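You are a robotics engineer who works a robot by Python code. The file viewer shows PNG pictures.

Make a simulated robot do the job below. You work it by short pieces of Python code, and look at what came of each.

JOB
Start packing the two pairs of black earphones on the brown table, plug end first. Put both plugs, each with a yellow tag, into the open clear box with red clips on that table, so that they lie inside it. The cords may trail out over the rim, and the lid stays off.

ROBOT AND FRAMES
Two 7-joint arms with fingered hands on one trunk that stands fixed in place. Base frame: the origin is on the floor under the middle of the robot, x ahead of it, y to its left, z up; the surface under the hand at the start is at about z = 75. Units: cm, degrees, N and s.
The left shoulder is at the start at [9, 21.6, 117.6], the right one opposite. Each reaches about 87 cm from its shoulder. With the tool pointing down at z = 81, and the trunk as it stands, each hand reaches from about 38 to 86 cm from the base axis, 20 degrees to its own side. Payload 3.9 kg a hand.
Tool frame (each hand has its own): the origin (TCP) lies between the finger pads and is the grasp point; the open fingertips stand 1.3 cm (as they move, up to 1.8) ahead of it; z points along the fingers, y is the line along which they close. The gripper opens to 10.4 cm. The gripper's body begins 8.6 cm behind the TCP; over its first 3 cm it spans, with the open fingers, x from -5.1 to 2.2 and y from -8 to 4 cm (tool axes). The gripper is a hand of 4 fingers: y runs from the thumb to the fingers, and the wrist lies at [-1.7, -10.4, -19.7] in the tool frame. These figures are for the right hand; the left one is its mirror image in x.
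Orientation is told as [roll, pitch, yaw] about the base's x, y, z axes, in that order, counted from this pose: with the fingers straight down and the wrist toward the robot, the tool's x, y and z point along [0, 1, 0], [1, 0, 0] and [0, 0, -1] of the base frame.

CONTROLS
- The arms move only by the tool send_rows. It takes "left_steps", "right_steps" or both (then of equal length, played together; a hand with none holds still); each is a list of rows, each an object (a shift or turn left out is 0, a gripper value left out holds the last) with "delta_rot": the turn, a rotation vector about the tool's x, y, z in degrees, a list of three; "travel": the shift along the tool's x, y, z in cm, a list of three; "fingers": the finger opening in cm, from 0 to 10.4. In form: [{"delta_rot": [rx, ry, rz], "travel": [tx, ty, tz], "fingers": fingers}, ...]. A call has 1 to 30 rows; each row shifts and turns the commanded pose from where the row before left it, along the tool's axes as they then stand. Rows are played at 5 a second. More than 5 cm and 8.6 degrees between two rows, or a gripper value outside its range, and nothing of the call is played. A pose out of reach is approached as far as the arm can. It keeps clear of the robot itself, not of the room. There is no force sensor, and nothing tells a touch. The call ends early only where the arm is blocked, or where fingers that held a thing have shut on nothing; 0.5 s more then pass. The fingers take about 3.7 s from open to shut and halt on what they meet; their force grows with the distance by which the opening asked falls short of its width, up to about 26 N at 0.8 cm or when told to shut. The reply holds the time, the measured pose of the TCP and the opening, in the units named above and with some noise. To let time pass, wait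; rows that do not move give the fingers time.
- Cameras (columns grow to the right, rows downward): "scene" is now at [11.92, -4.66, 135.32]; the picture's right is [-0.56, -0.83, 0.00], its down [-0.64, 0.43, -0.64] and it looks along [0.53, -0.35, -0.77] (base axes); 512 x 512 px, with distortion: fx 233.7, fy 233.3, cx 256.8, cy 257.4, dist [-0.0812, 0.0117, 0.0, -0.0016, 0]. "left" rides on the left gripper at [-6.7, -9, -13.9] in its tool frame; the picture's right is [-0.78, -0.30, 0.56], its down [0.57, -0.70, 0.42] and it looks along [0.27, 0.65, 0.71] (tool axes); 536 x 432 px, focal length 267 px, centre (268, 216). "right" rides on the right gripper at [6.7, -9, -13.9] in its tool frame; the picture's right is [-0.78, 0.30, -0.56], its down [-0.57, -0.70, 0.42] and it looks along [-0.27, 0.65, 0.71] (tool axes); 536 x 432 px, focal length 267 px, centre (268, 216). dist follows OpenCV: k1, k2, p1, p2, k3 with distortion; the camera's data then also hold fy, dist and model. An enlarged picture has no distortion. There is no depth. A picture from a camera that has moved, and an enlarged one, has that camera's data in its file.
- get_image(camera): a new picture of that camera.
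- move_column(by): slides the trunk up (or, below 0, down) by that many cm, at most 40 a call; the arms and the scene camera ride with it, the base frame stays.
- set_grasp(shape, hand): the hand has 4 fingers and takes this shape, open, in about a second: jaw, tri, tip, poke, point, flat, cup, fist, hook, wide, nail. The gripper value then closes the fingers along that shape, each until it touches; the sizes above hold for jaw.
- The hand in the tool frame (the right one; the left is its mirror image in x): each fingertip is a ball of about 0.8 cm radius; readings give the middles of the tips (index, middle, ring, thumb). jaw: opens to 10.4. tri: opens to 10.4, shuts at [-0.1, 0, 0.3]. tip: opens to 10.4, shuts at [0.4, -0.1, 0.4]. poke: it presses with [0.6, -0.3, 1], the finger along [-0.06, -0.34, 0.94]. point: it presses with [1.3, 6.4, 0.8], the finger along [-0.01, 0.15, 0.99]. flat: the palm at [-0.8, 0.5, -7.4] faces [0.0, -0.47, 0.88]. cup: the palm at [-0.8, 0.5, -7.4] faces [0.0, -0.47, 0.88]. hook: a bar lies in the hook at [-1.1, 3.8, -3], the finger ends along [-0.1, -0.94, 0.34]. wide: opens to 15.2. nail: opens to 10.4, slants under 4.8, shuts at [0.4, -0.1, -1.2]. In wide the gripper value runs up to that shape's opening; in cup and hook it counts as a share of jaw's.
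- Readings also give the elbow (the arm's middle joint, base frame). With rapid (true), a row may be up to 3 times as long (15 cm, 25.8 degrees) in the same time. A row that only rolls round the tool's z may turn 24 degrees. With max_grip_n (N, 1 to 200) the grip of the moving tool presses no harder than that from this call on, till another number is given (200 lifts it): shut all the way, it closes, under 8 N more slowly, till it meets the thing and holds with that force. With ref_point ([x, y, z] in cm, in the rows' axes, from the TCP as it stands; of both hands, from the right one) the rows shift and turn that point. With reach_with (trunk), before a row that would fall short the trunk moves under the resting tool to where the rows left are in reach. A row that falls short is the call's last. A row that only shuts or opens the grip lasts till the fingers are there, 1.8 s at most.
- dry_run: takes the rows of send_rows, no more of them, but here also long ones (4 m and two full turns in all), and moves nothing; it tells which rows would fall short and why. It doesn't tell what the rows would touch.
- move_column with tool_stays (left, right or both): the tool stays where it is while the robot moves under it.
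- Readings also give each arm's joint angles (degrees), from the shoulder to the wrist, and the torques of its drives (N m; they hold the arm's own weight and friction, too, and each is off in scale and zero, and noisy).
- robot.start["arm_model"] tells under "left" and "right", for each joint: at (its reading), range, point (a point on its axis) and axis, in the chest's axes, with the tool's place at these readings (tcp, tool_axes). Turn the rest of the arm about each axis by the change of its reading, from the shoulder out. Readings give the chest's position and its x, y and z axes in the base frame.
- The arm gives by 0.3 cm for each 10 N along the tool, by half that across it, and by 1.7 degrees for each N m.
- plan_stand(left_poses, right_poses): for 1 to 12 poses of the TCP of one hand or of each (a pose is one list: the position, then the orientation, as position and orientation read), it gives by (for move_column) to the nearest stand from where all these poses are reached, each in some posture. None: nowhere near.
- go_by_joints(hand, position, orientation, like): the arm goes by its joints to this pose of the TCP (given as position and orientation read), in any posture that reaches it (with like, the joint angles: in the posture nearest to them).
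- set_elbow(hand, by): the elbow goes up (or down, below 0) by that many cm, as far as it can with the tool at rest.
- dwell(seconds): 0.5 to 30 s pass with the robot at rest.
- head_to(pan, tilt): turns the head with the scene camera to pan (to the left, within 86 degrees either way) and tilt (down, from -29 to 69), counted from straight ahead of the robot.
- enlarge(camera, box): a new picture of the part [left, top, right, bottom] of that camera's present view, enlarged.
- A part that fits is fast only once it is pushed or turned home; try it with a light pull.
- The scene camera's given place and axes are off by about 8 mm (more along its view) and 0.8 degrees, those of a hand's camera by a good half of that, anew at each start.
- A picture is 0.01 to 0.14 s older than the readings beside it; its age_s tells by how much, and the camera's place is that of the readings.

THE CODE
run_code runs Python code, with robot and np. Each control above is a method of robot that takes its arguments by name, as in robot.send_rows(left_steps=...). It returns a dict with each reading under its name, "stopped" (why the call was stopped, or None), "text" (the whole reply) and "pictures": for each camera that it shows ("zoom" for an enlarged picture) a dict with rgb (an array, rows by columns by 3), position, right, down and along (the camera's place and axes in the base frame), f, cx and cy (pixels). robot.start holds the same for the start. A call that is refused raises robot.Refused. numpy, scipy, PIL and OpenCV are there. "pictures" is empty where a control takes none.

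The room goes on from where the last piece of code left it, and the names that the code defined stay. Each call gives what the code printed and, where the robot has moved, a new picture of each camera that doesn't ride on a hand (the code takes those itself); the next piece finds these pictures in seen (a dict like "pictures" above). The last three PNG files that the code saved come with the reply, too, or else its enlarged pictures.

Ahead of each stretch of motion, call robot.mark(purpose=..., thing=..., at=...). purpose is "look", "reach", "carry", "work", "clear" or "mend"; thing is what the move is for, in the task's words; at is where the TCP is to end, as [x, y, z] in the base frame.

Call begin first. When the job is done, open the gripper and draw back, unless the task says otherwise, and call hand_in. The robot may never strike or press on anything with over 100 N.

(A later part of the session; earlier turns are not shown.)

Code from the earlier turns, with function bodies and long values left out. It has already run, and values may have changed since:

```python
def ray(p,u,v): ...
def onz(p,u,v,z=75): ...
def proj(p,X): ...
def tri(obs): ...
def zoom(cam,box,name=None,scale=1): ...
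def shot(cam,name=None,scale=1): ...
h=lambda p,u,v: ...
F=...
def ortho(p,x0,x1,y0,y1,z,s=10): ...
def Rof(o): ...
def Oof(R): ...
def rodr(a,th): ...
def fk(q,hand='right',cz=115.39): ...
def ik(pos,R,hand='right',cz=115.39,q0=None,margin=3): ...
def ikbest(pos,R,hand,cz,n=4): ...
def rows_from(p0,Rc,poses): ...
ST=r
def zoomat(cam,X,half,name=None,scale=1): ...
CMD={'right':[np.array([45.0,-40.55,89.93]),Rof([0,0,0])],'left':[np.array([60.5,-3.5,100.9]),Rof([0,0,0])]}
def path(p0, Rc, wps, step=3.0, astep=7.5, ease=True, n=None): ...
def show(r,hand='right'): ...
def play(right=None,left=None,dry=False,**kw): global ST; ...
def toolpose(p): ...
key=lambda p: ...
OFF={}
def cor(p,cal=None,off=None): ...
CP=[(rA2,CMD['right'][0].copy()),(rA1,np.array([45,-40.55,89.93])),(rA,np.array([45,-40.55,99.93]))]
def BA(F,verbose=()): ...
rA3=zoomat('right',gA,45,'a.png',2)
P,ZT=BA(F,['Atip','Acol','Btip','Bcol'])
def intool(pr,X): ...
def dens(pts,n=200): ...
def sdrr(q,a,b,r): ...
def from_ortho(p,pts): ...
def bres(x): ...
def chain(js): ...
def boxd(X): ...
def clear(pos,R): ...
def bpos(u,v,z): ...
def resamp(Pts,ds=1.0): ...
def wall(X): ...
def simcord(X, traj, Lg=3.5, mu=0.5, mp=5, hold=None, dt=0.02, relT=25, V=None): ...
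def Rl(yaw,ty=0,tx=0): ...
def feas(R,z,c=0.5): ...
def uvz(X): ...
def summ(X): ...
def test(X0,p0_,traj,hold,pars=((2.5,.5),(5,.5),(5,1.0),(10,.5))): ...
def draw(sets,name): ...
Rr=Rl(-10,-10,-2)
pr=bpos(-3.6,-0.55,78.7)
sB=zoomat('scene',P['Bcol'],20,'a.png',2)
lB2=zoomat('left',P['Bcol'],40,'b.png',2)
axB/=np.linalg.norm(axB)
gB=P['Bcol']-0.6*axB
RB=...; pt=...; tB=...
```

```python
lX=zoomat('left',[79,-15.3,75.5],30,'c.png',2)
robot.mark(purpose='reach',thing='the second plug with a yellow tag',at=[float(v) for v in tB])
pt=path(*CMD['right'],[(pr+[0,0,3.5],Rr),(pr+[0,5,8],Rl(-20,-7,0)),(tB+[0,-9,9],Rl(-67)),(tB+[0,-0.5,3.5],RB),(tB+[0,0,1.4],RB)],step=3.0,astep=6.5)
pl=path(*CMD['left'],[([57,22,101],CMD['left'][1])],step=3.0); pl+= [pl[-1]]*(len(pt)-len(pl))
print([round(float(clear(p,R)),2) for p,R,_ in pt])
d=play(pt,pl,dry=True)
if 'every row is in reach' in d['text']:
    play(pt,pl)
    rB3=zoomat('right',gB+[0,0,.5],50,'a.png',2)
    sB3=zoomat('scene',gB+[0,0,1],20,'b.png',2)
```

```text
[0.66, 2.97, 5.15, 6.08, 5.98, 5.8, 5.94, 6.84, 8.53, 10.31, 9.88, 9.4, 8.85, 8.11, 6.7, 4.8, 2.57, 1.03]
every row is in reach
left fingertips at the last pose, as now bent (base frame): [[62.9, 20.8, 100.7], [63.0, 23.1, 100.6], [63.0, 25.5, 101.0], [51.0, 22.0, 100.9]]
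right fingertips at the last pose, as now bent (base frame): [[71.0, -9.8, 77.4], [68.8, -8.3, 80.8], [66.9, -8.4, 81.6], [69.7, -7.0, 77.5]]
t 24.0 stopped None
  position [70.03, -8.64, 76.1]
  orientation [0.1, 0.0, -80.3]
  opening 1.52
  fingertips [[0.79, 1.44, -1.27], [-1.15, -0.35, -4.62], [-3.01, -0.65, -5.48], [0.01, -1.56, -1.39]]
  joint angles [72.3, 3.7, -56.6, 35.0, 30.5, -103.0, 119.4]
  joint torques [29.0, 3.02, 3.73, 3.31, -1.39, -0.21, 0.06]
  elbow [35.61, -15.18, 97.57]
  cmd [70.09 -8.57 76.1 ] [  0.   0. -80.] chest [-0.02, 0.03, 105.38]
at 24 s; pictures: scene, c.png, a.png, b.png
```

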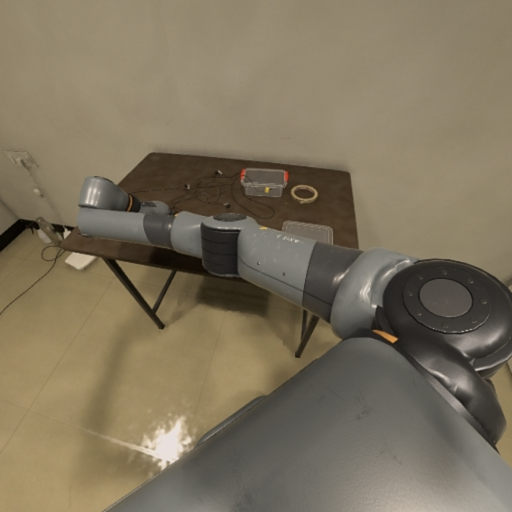

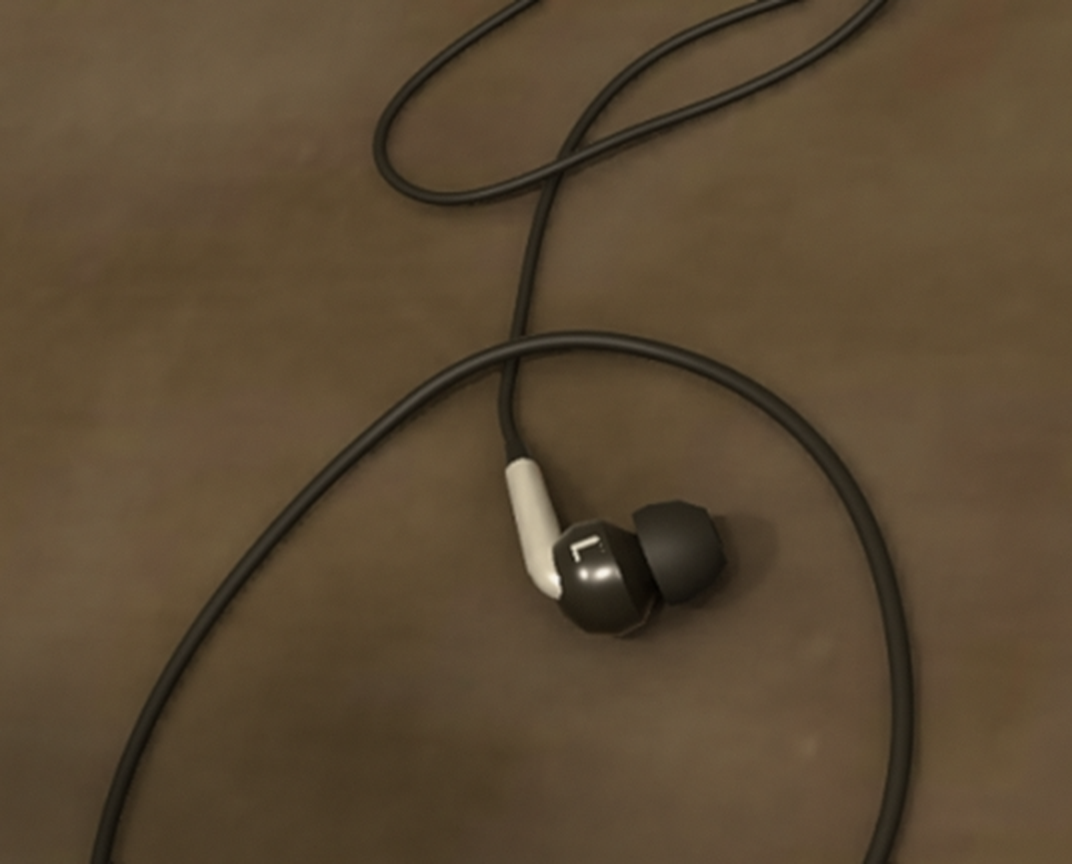

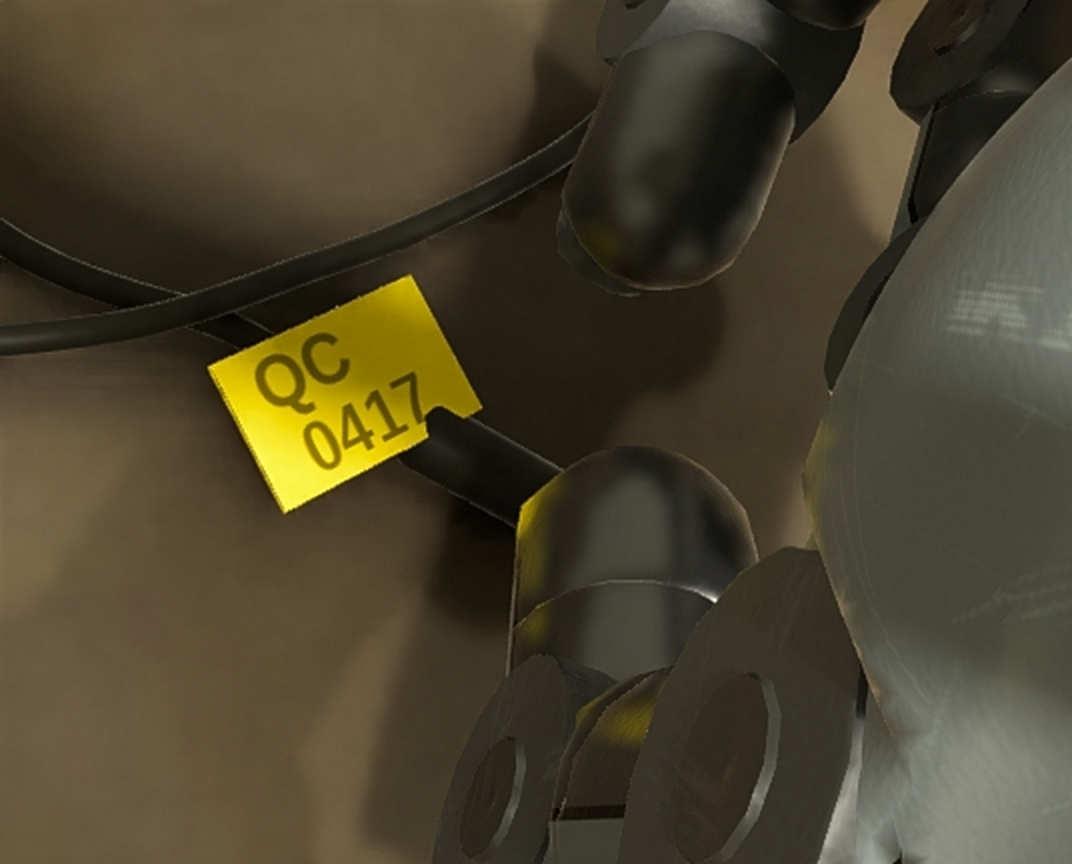

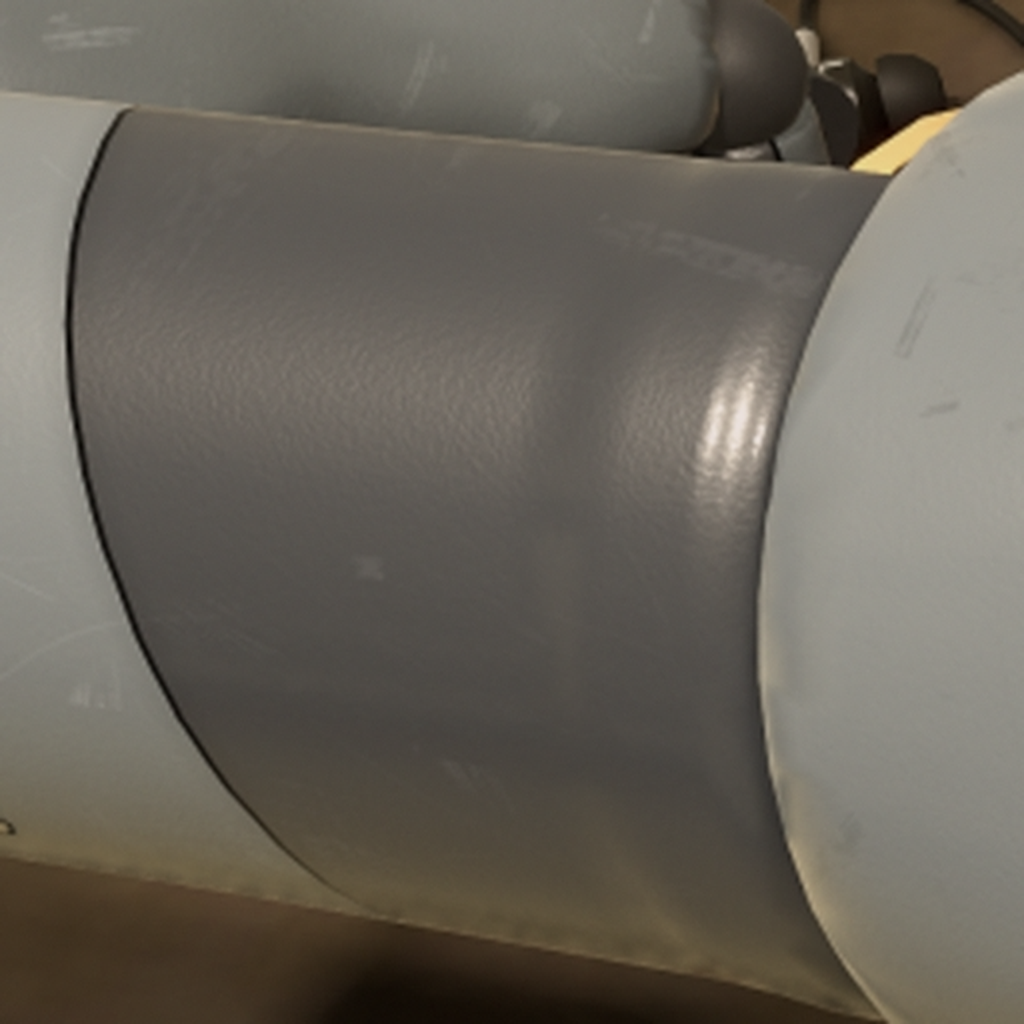

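```python
obs=dict(Bt1=(208,367),Bt2=(411,275),Bt3=(482,407),Bt4=(285,513))
for n,uv in obs.items():
    X=onz(cor(rB3),uv[0]/2,uv[1]/2,P[n][2]); print(n,X,P[n],intool(rB3,X))
    F[n][1].append(h(rB3,*uv))
for n,uv in dict(Bt1=(343,397),Bt2=(508,377),Bt3=(502,446),Bt4=(334,465),Btip=(593,559),Bcol=(528,507)).items(): F[n][1].append(h(sB,*uv))
for uv in [(300,268),(450,213),(580,143)]: print('strand',intool(rB3,onz(cor(rB3),uv[0]/2,uv[1]/2,75.35)))
CP.append((rB3,CMD['right'][0].copy()))
P,ZT=BA(F,['Btip','Bcol'])
print('tcp',toolpose(rB3)[0]+OFF[key(rB3)][:3],'A tcp',toolpose(rA3)[0]+OFF[key(rA3)][:3])
for n in ('Btip','Bcol'): print(n,intool(rB3,P[n]))
gB=P['Bcol']-0.6*axB; print('grasp',intool(rB3,gB))
s9=zoom('scene',[230,150,300,220],'b.png',1)
```

```text
Bt1 [72.78 -7.   75.67] [72.86 -7.25 75.67] [ 2.92 -1.05  0.62]
Bt2 [71.97 -8.85 75.67] [72.03 -9.1  75.67] [1.81 0.64 0.62]
Bt3 [70.86 -8.43 75.61] [70.98 -8.6  75.61] [0.79 0.03 0.68]
Bt4 [71.65 -6.55 75.62] [71.79 -6.75 75.62] [ 1.89 -1.68  0.67]
strand [2.56 0.32 0.94]
strand [1.63 1.6  0.94]
strand [0.81 3.04 0.94]
cost 40.2 201 {'scene': array([-0.39, -0.13, -1.  , -0.28, -0.02, -0.17]), 'right': array([ 0.26,  0.41, -0.53,  0.14,  0.33, -0.41]), 'left': array([-0.11, -0.03, -0.55, -0.01, -0.08, -0.23])} table 75.15 0.07
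Btip [68.52 -8.76 75.42]
Bcol [69.85 -8.4  75.43]
tcp [70.12 -8.61 76.24] A tcp [ 56.22 -29.47  75.4 ]
Btip [-1.59 -0.13  0.82]
Bcol [-0.22 -0.25  0.81]
grasp [ 0.38 -0.3   0.81]
at 24 s; pictures: b.png
```

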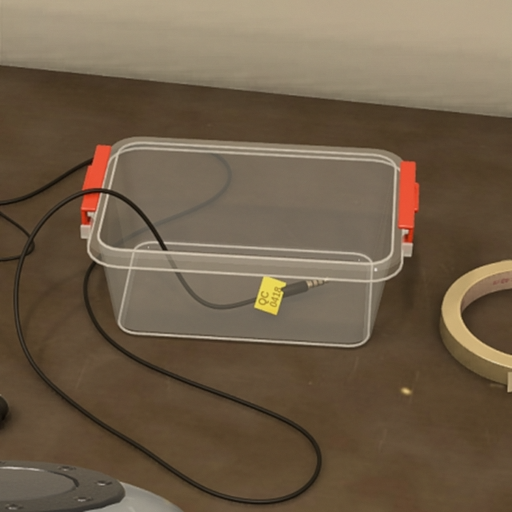

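```python
b=CMD['right'][0]+RB@[-0.02,-0.13,0]
pt=[[b+[0,0,-0.7],RB,None],[b+[0,0,-1.2],RB,None],[b+[0,0,-1.47],RB,None],[b+[0,0,-1.47],RB,0.0]]
play(pt,max_grip_n=5)
rB4=zoomat('right',gB,50,'a.png',2)
r9=shot('right','b.png',2)
```

```text
t 26.1 stopped None
  position [69.96, -8.28, 74.72]
  orientation [0.1, 0.1, -80.1]
  opening 0.11
  fingertips [[0.81, 0.56, -1.17], [-1.07, -0.28, -5.01], [-3.06, -0.75, -5.86], [-0.01, -1.15, -1.36]]
  joint angles [72.3, 1.9, -57.6, 31.5, 30.8, -100.6, 119.5]
  joint torques [28.61, 2.67, 3.68, 2.9, -1.33, -0.38, 0.1]
  elbow [35.31, -14.19, 97.28]
  cmd [70.04 -8.44 74.63] [  0.   0. -80.] chest [-0.02, 0.04, 105.38]
at 26 s; pictures: scene, a.png, b.png
```

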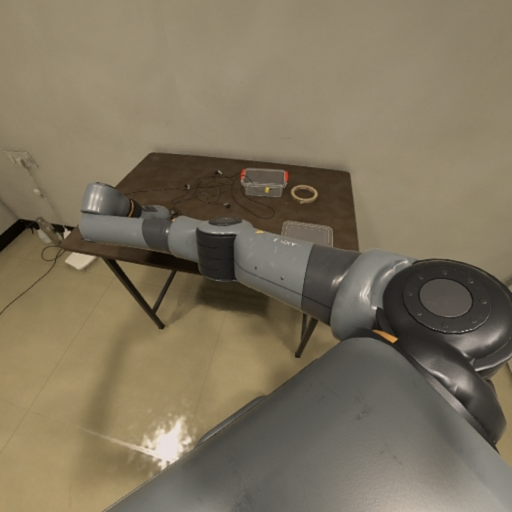

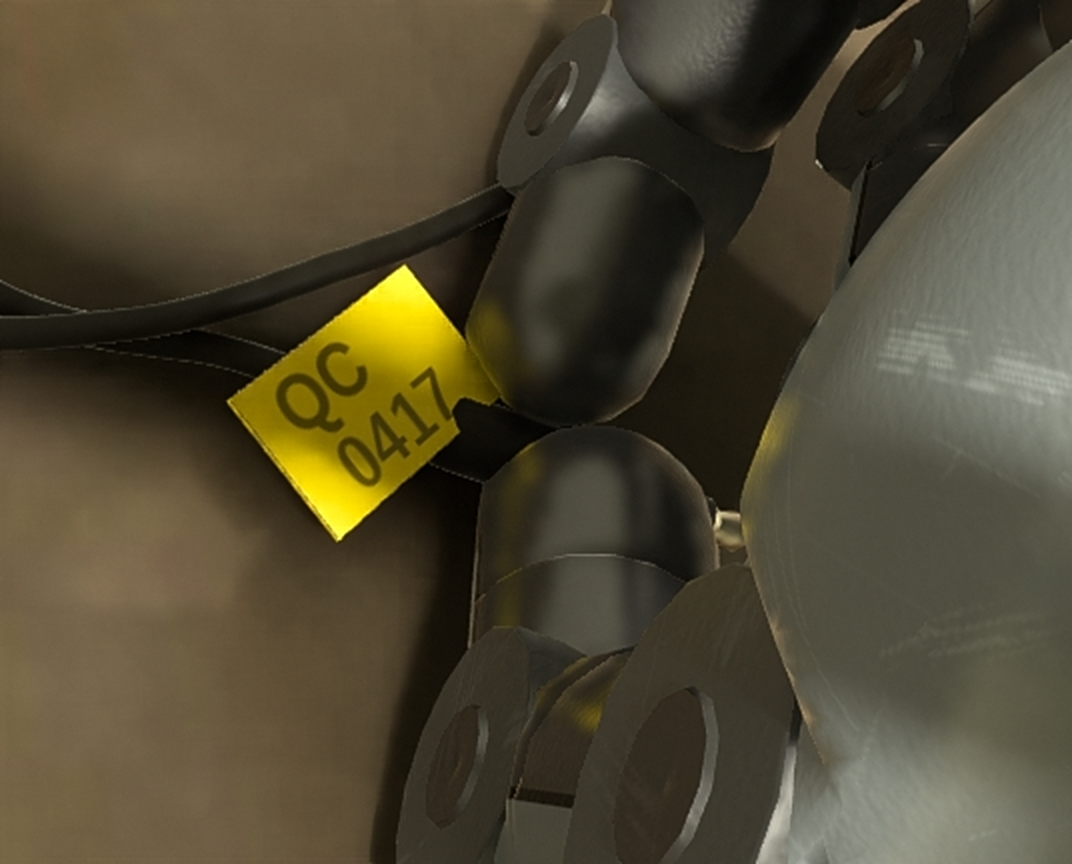

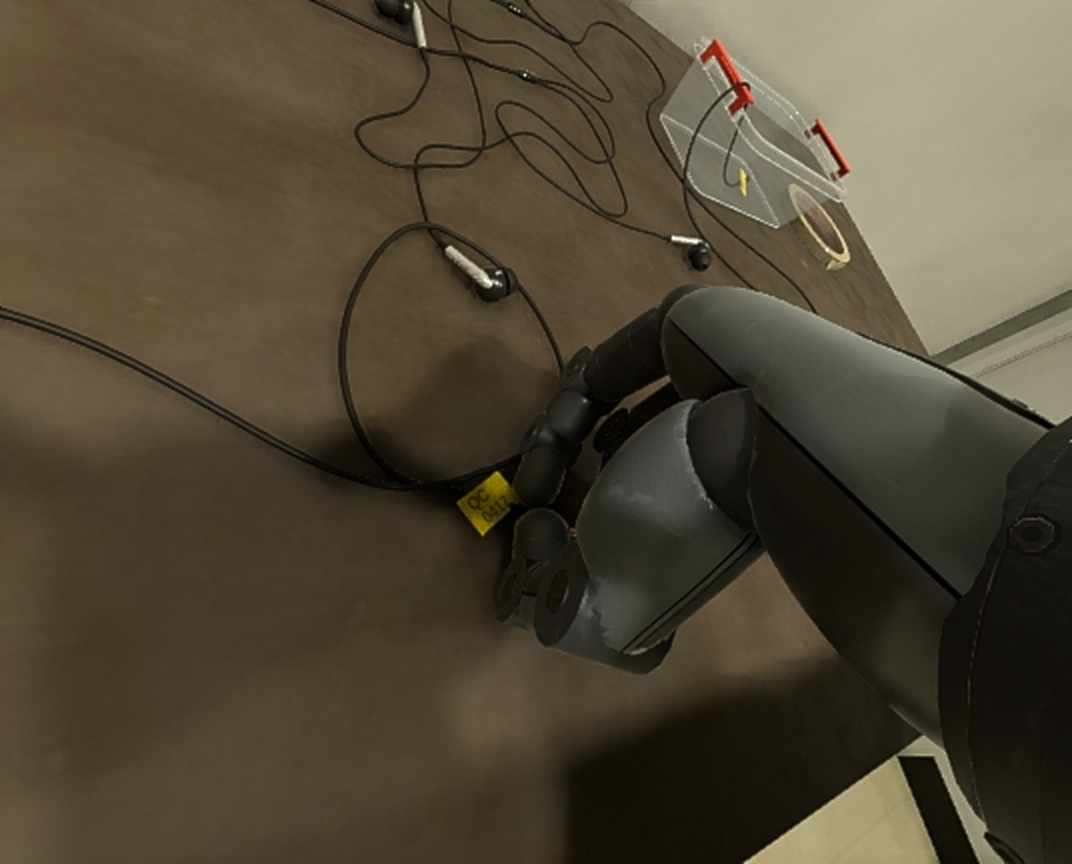

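```python
robot.mark(purpose='carry',thing='the second plug with a yellow tag, into the clear box',at=[float(v) for v in pr])
b=CMD['right'][0].copy()
pt=[[b+d[:3],Rl(-80+d[3]),None] for d in np.array([[0,0,.8,0],[0,0,1.6,0],[0,0,2.4,0],[0,-.1,3.7,0],[0,-.4,5.6,1],[0,-.9,7.8,2],[0,-1.6,10,4],[0,-2.6,12,6],[0,-3.8,13.5,8],[0,-4.6,14.2,9]])]
d=play(pt,dry=True)
if 'every row is in reach' in d['text']:
    play(pt)
    r10=shot('right','a.png',2)
    s10=zoom('scene',[95,125,235,265],'b.png',2)
    l10=shot('left','c.png',2)
```

```text
every row is in reach
right fingertips at the last pose, as now bent (base frame): [[70.9, -13.3, 90.1], [68.8, -13.1, 93.9], [66.9, -13.3, 94.7], [69.6, -12.0, 90.3]]
t 28.6 stopped None
  position [69.79, -12.73, 88.96]
  orientation [-0.1, -0.1, -71.1]
  opening 0.09
  fingertips [[0.81, 0.56, -1.17], [-1.07, -0.35, -5.47], [-3.07, -0.53, -6.14], [0.0, -1.07, -1.28]]
  joint angles [74.1, 22.0, -53.4, 63.0, 34.7, -115.4, 110.1]
  joint torques [29.92, 3.97, 8.21, 2.6, -1.32, -0.27, 0.02]
  elbow [37.59, -23.68, 101.02]
  cmd [ 70.04 -13.04  88.83] [  0.   0. -71.] chest [0.04, 0.01, 105.37]
at 29 s; pictures: scene, a.png, b.png, c.png
```

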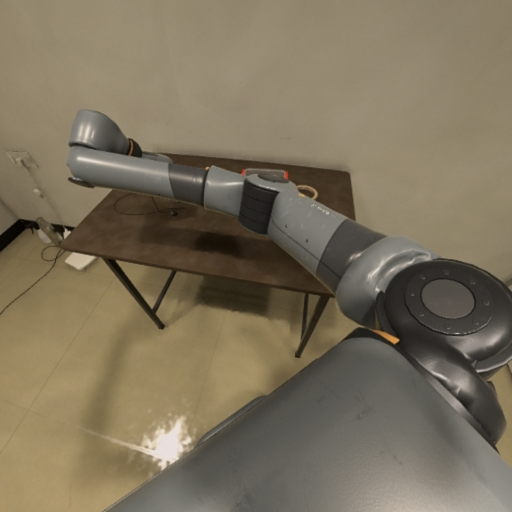

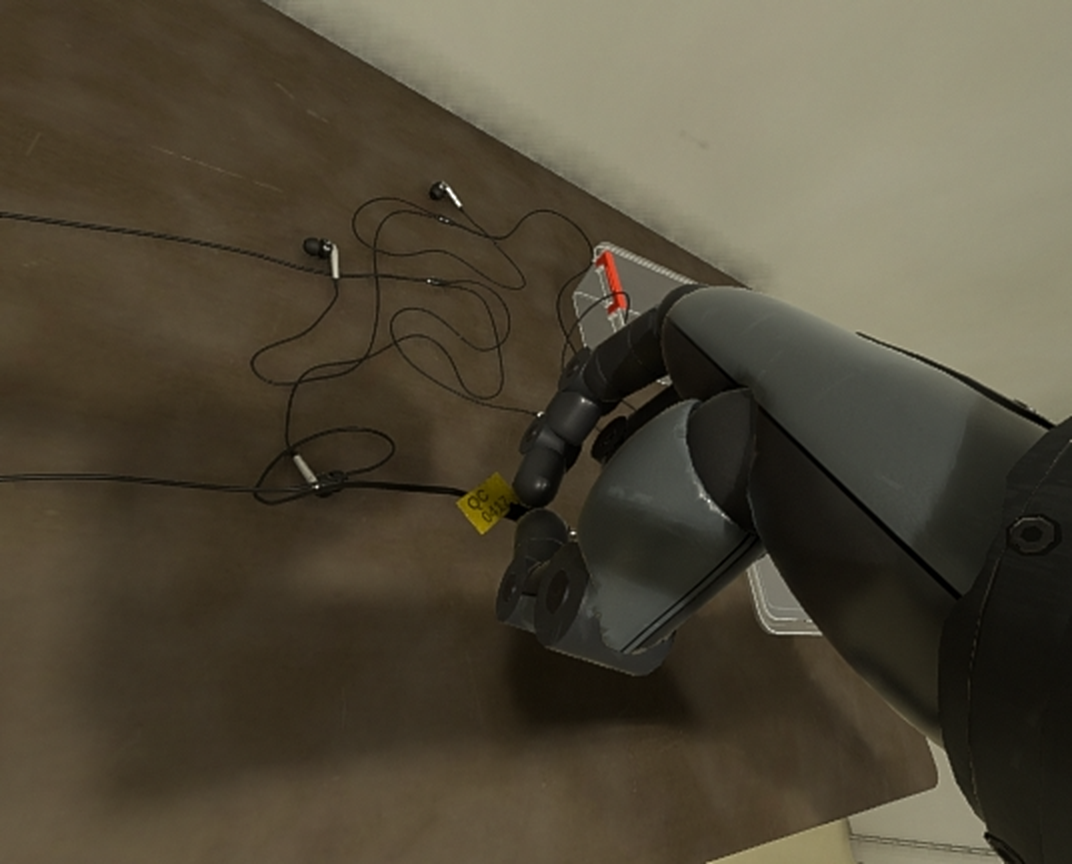

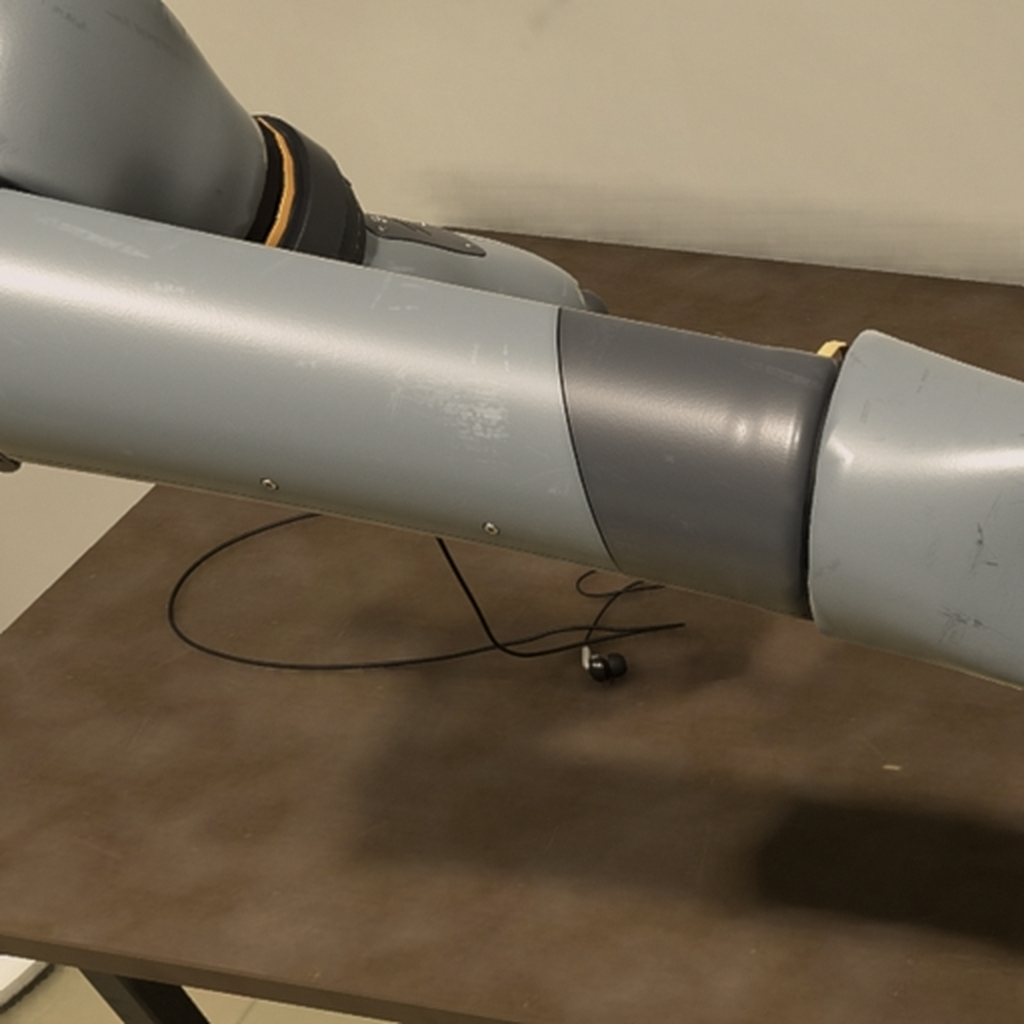

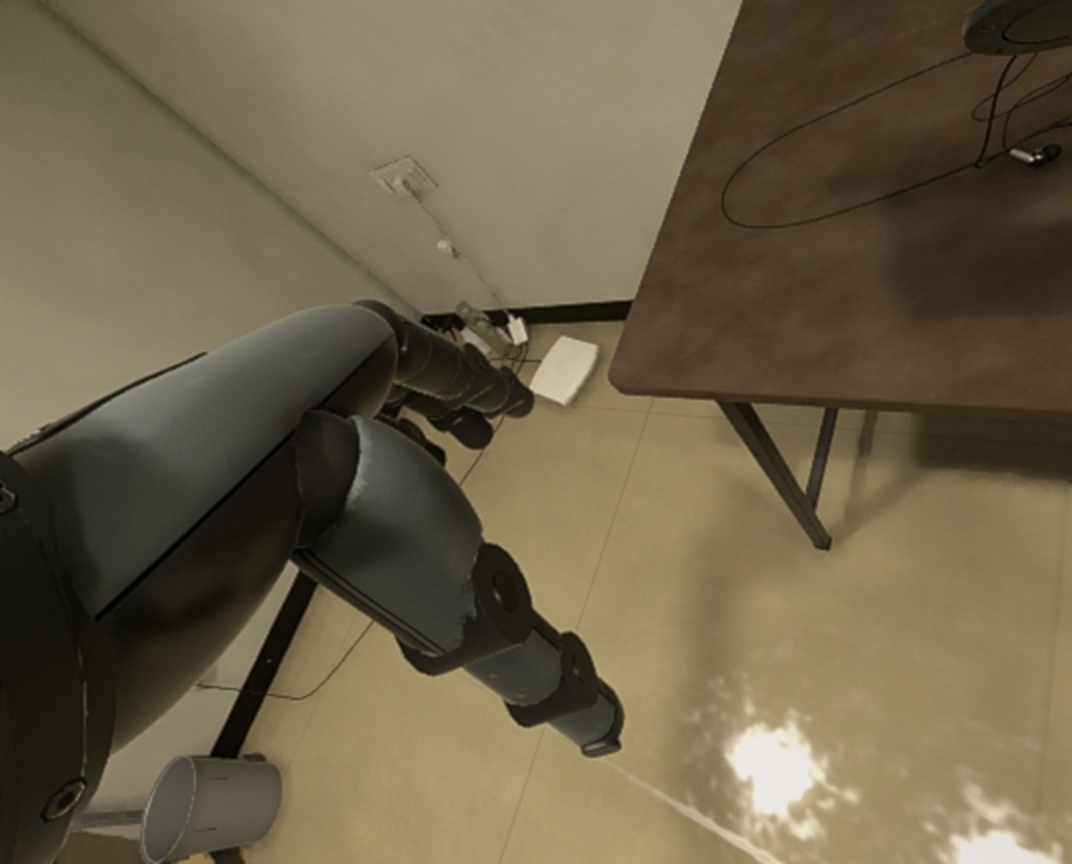

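```python
z1=zoom('right',[110,185,230,280],'a.png',2)
z2=zoom('left',[465,20,535,100],'b.png',2)
z3=zoom('scene',[150,190,195,230],'c.png',2)
print(uvz(CMD['right'][0]))
q=ST['right_joint angles']
t=[(np.array([72,-22,93.]),Rl(-55)),(np.array([74,-35,94.]),Rl(-42)),(bpos(1,-1.5,92),Rl(-33,0,-5))]
for p,R,_ in path(*CMD['right'],t,step=2.4,astep=6):
    q,e=ik(p,R,'right',105.4,q,margin=0); print(p,q.round(),round(e,2))
```

```text
[25.54 23.16 88.83]
[ 70.28 -14.    89.46] [  74.   24.  -53.   64.   35. -114.  108.] 0.0
[ 70.75 -15.96  90.66] [  73.   28.  -53.   67.   35. -113.  103.] 0.0
[ 71.19 -17.96  91.72] [  73.   31.  -52.   70.   36. -111.   99.] 0.0
[ 71.62 -20.    92.53] [  72.   35.  -51.   72.   36. -108.   94.] 0.0
[ 72.01 -22.08  93.01] [  71.   38.  -50.   73.   37. -106.   90.] 0.0
[ 72.44 -24.23  93.29] [  70.   41.  -49.   74.   37. -103.   86.] 0.0
[ 72.89 -26.43  93.54] [  70.   43.  -49.   74.   38. -100.   82.] 0.0
[ 73.33 -28.68  93.74] [ 69.  45. -48.  73.  39. -97.  78.] 0.0
[ 73.69 -30.94  93.89] [ 68.  48. -47.  73.  40. -94.  74.] 0.0
[ 73.93 -33.2   93.98] [ 68.  50. -47.  72.  41. -92.  70.] 0.0
[ 74.   -35.44  94.  ] [ 67.  52. -46.  72.  42. -89.  67.] 0.0
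[ 73.99 -37.66  93.89] [ 65.  54. -45.  72.  42. -86.  64.] 0.0
[ 73.94 -39.89  93.65] [ 64.  56. -44.  72.  43. -83.  61.] 0.0
[ 73.85 -42.12  93.3 ] [ 62.  58. -44.  72.  44. -80.  58.] 0.0
[ 73.68 -44.34  92.84] [ 60.  60. -43.  72.  44. -76.  56.] 0.0
[ 73.43 -46.57  92.3 ] [ 58.  62. -42.  71.  45. -73.  53.] 0.0
[ 73.26 -47.69  92.  ] [ 57.  63. -42.  71.  46. -71.  51.] 0.0
at 29 s; pictures: a.png, b.png, c.png
```

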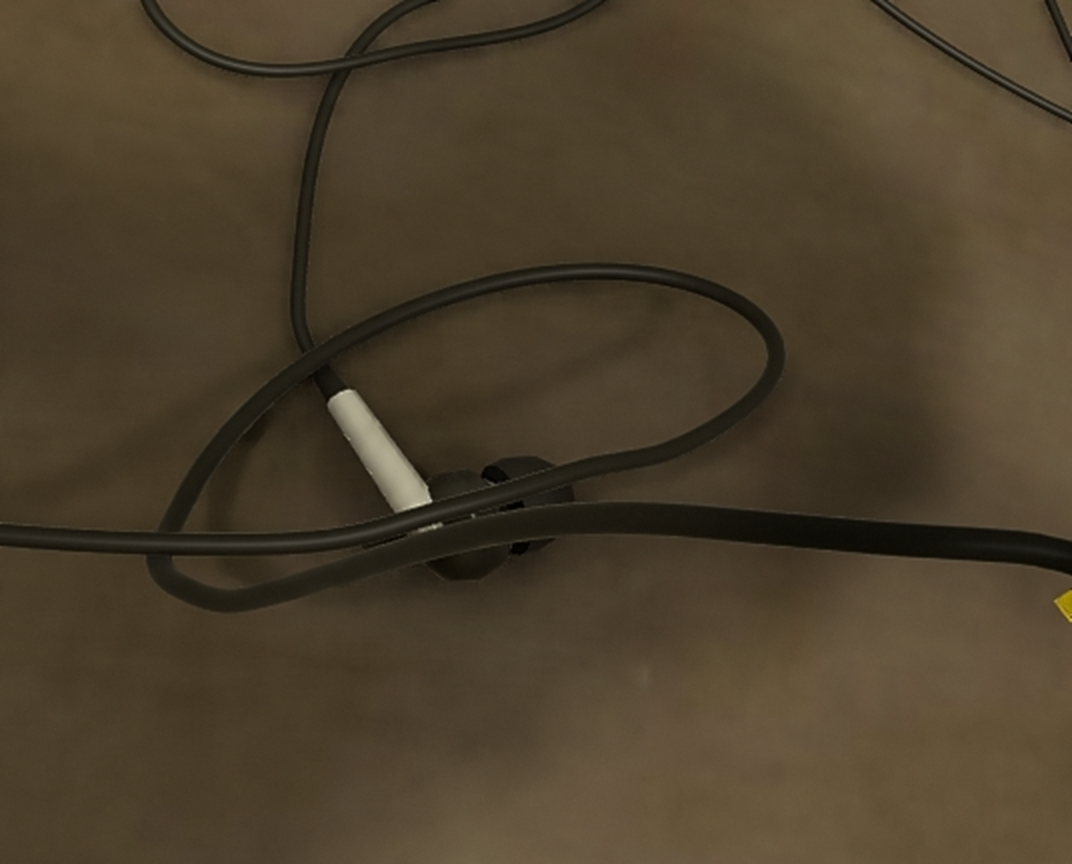

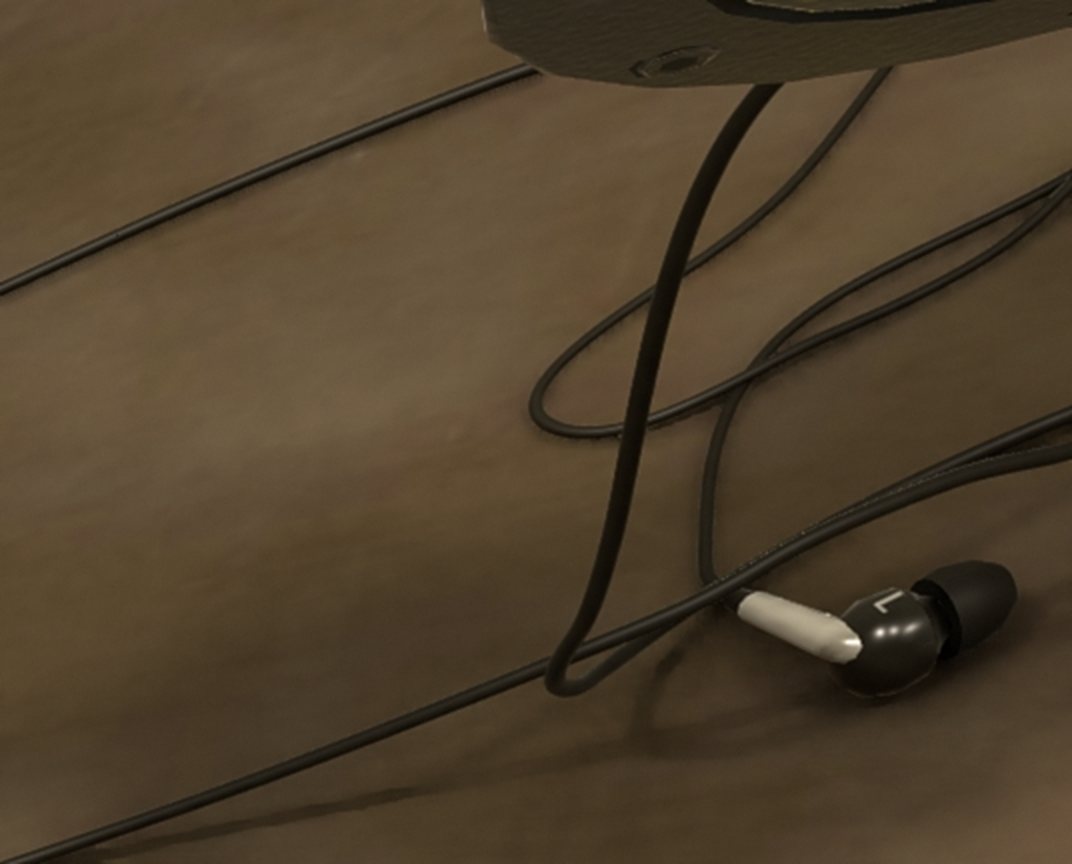

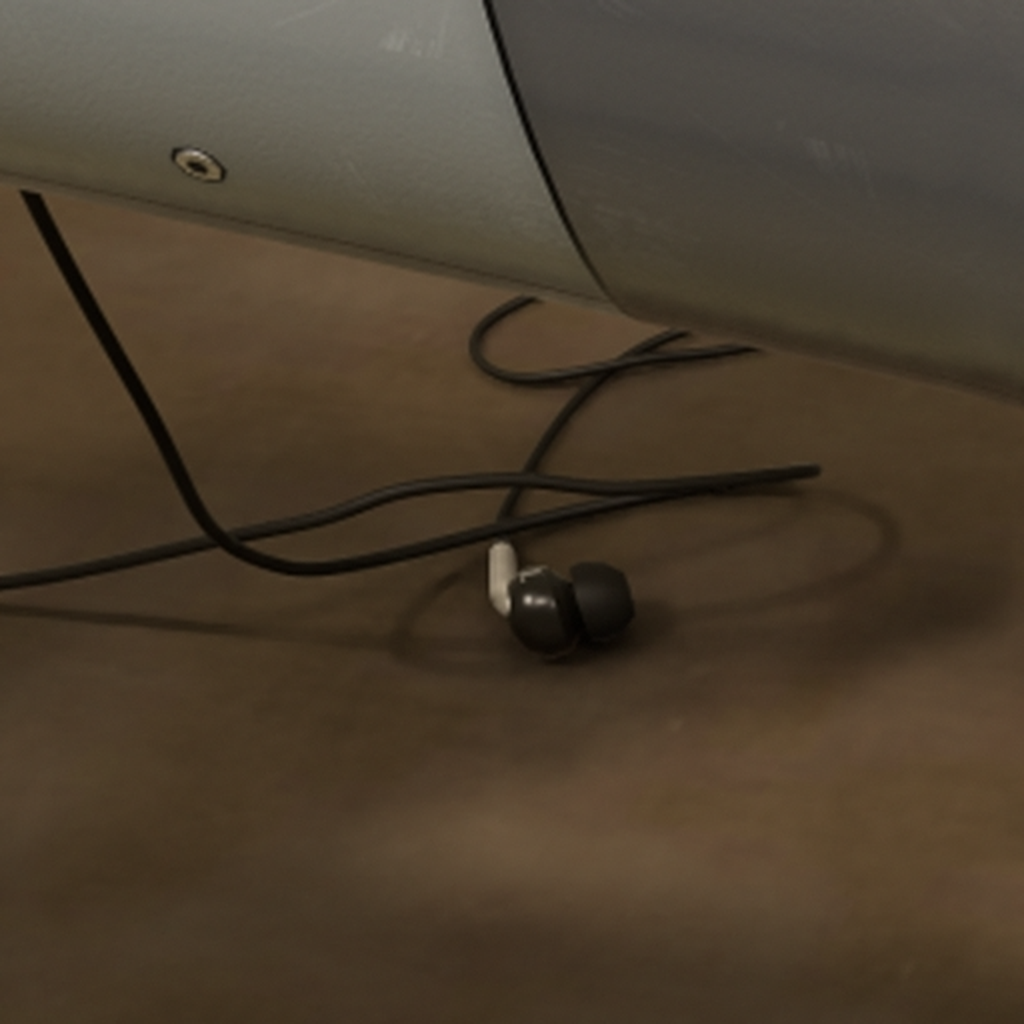

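```python
t=[(np.array([71.5,-19,94.]),Rl(-55,0,-5)),(np.array([75,-33,97.]),Rl(-42,0,-8)),(bpos(1,-2,94),Rl(-35,0,-10))]
pt=path(*CMD['right'],t,step=2.3,astep=6); print(len(pt))
d=play(pt,dry=True)
if 'every row is in reach' in d['text']:
    play(pt)
    r11=shot('right','a.png',2)
    s11=zoom('scene',[120,90,310,280],'b.png',2)
```

```text
18
every row is in reach
right fingertips at the last pose, as now bent (base frame): [[74.4, -47.6, 95.4], [72.0, -48.2, 99.4], [70.5, -49.5, 100.1], [72.5, -47.2, 95.2]]
t 32.7 stopped None
  position [73.7, -47.95, 94.09]
  orientation [0.1, -10.1, -34.9]
  opening 0.09
  fingertips [[0.81, 0.56, -1.17], [-1.07, -0.35, -5.47], [-3.07, -0.53, -6.14], [0.0, -1.07, -1.28]]
  joint angles [57.6, 65.6, -43.8, 74.6, 42.3, -70.0, 56.8]
  joint torques [26.45, 7.87, 10.28, 1.12, -1.4, 0.49, 0.01]
  elbow [27.36, -44.24, 103.48]
  cmd [ 73.65 -48.01  94.  ] [ -0. -10. -35.] chest [0.04, -0.01, 105.4]
at 33 s; pictures: scene, a.png, b.png
```

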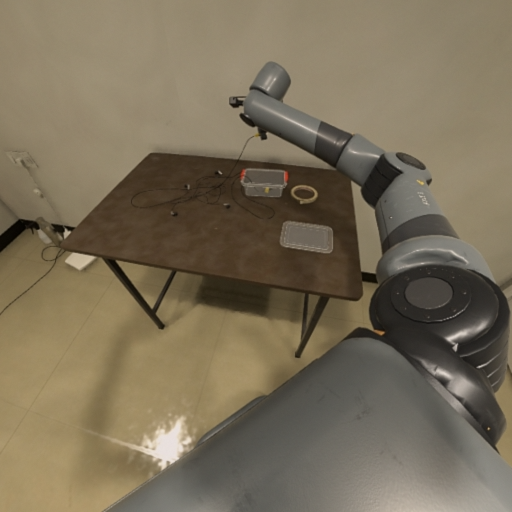

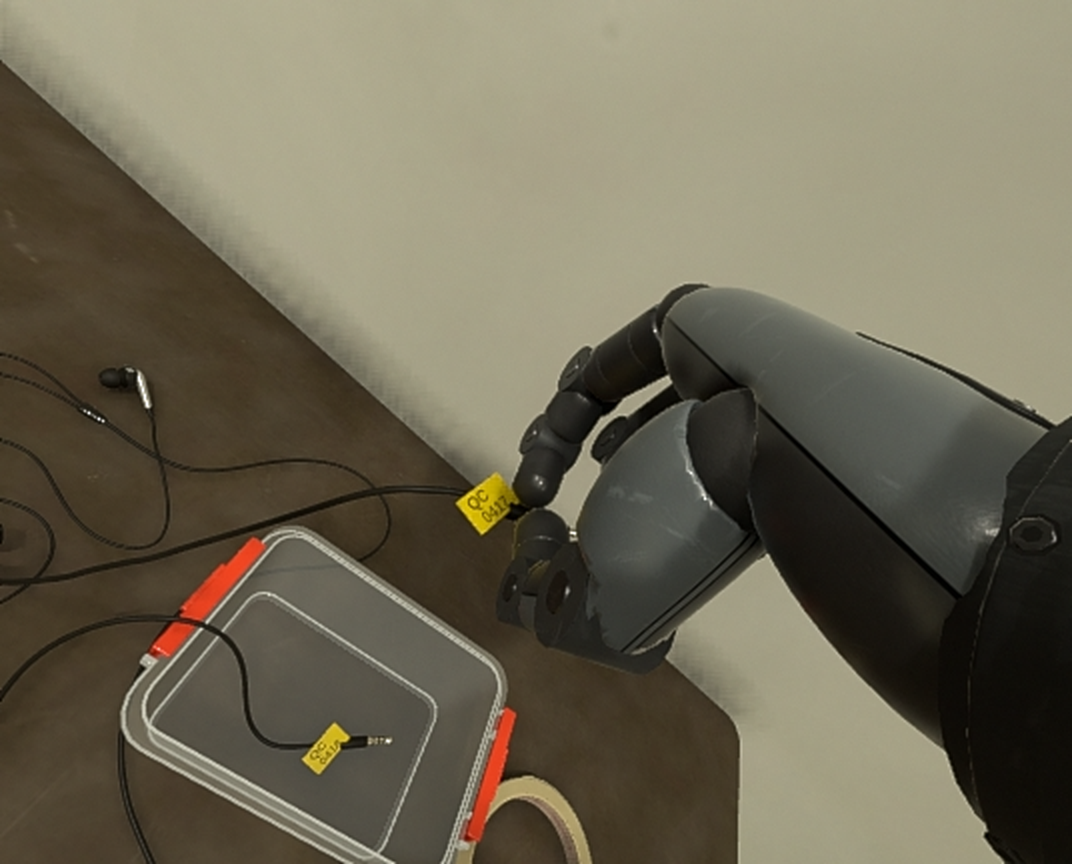

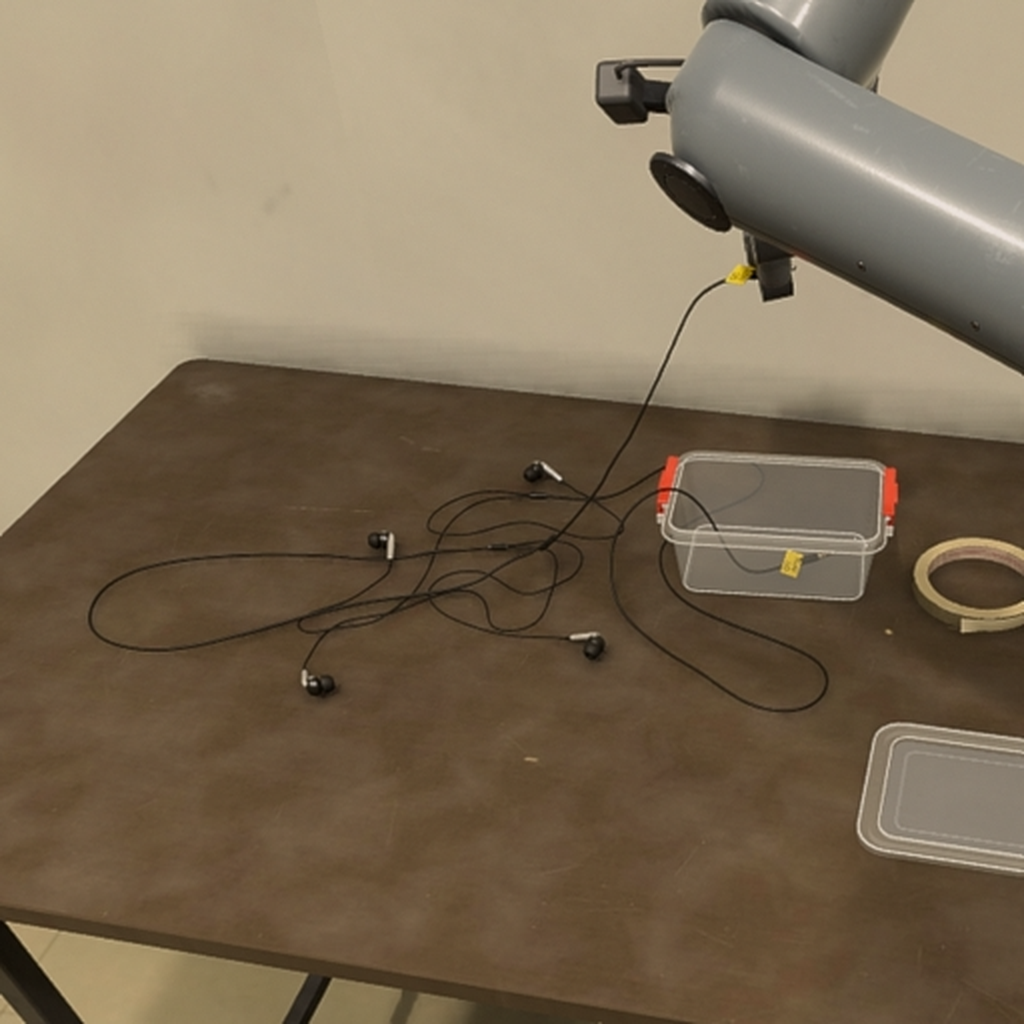

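```python
t=[(bpos(-3,-2,90),Rl(-32,-2,-9)),(bpos(-4.2,-1.4,82.5),Rl(-24,-6,-7))]
pt=path(*CMD['right'],t,step=2.0,astep=6); print(len(pt),[round(float(clear(p,R)),2) for p,R,_ in pt])
play(pt)
r12=shot('right','a.png',2)
s12=zoom('scene',[195,135,305,245],'b.png',2)
```

```text
8 [12.64, 11.44, 10.08, 8.58, 6.9, 5.02, 3.07, 2.1]
t 34.7 stopped None
  position [69.78, -51.71, 82.67]
  orientation [-6.1, -7.0, -23.0]
  opening 0.09
  fingertips [[0.81, 0.56, -1.17], [-1.07, -0.35, -5.47], [-3.07, -0.53, -6.14], [0.0, -1.07, -1.28]]
  joint angles [44.0, 70.6, -45.4, 78.2, 45.0, -55.6, 48.0]
  joint torques [22.03, 9.35, 11.22, 1.39, -1.35, 0.46, 0.1]
  elbow [23.08, -46.89, 100.52]
  cmd [ 69.85 -51.62  82.5 ] [ -6.04  -6.96 -23.26] chest [0.05, -0.02, 105.33]
at 35 s; pictures: scene, a.png, b.png
```

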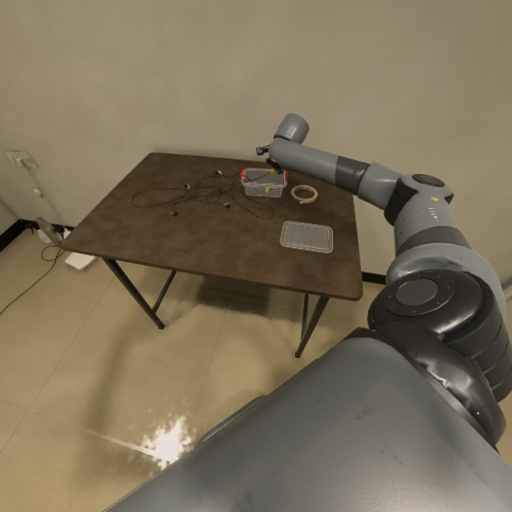

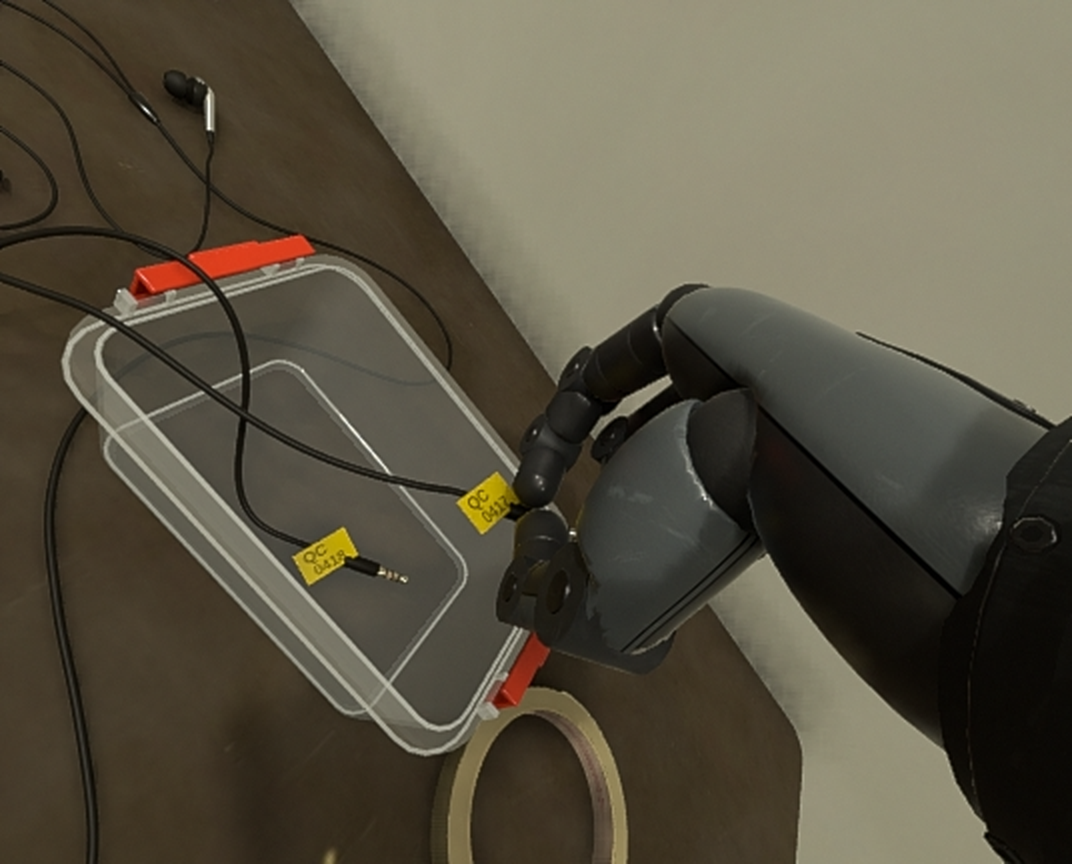

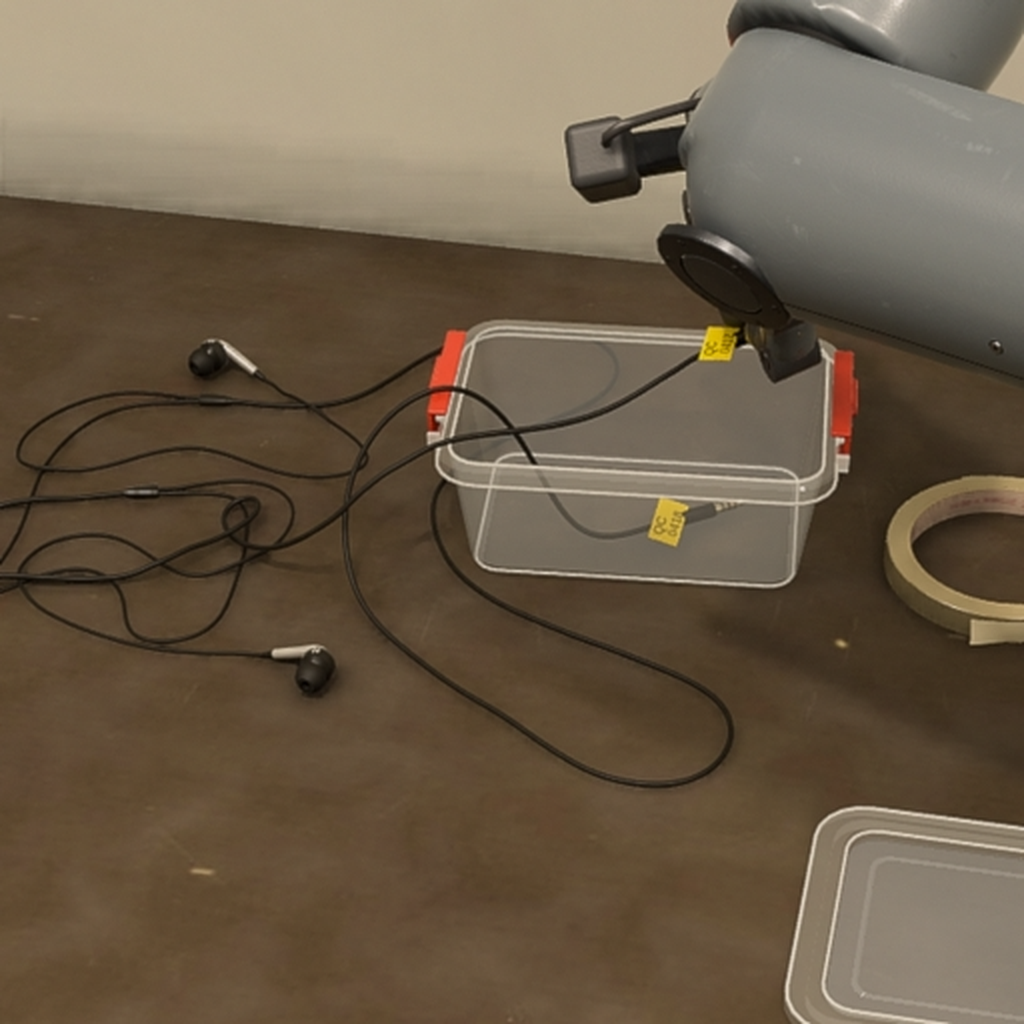

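```python
Rr2=Rl(-13,-10,-4); pr2=bpos(-3.65,-0.7,78.8)
pt=path(*CMD['right'],[(bpos(-3.9,-0.9,80.5),Rl(-16,-9,-5)),(pr2,Rr2)],step=1.1,astep=5)
print([round(float(clear(p,R)),2) for p,R,_ in pt])
if min(clear(p,R) for p,R,_ in pt)>0.15:
    play(pt)
    r13=shot('right','a.png',2)
    s13=zoom('scene',[205,140,300,235],'b.png',2)
```

```text
[1.73, 1.02, 0.5, 0.37, 0.33]
t 36.1 stopped None
  position [69.68, -50.89, 78.78]
  orientation [-10.1, -3.9, -12.0]
  opening 0.06
  fingertips [[0.79, 0.5, -1.16], [-1.05, -0.17, -5.59], [-2.95, -0.49, -6.26], [0.0, -1.07, -1.28]]
  joint angles [43.5, 68.8, -47.8, 75.8, 48.9, -50.8, 35.2]
  joint torques [23.63, 9.38, 11.21, 1.64, -1.24, 0.35, 0.1]
  elbow [23.28, -46.28, 99.73]
  cmd [ 69.67 -50.74  78.8 ] [-10.02  -3.94 -12.3 ] chest [0.04, -0.01, 105.33]
at 36 s; pictures: scene, a.png, b.png
```

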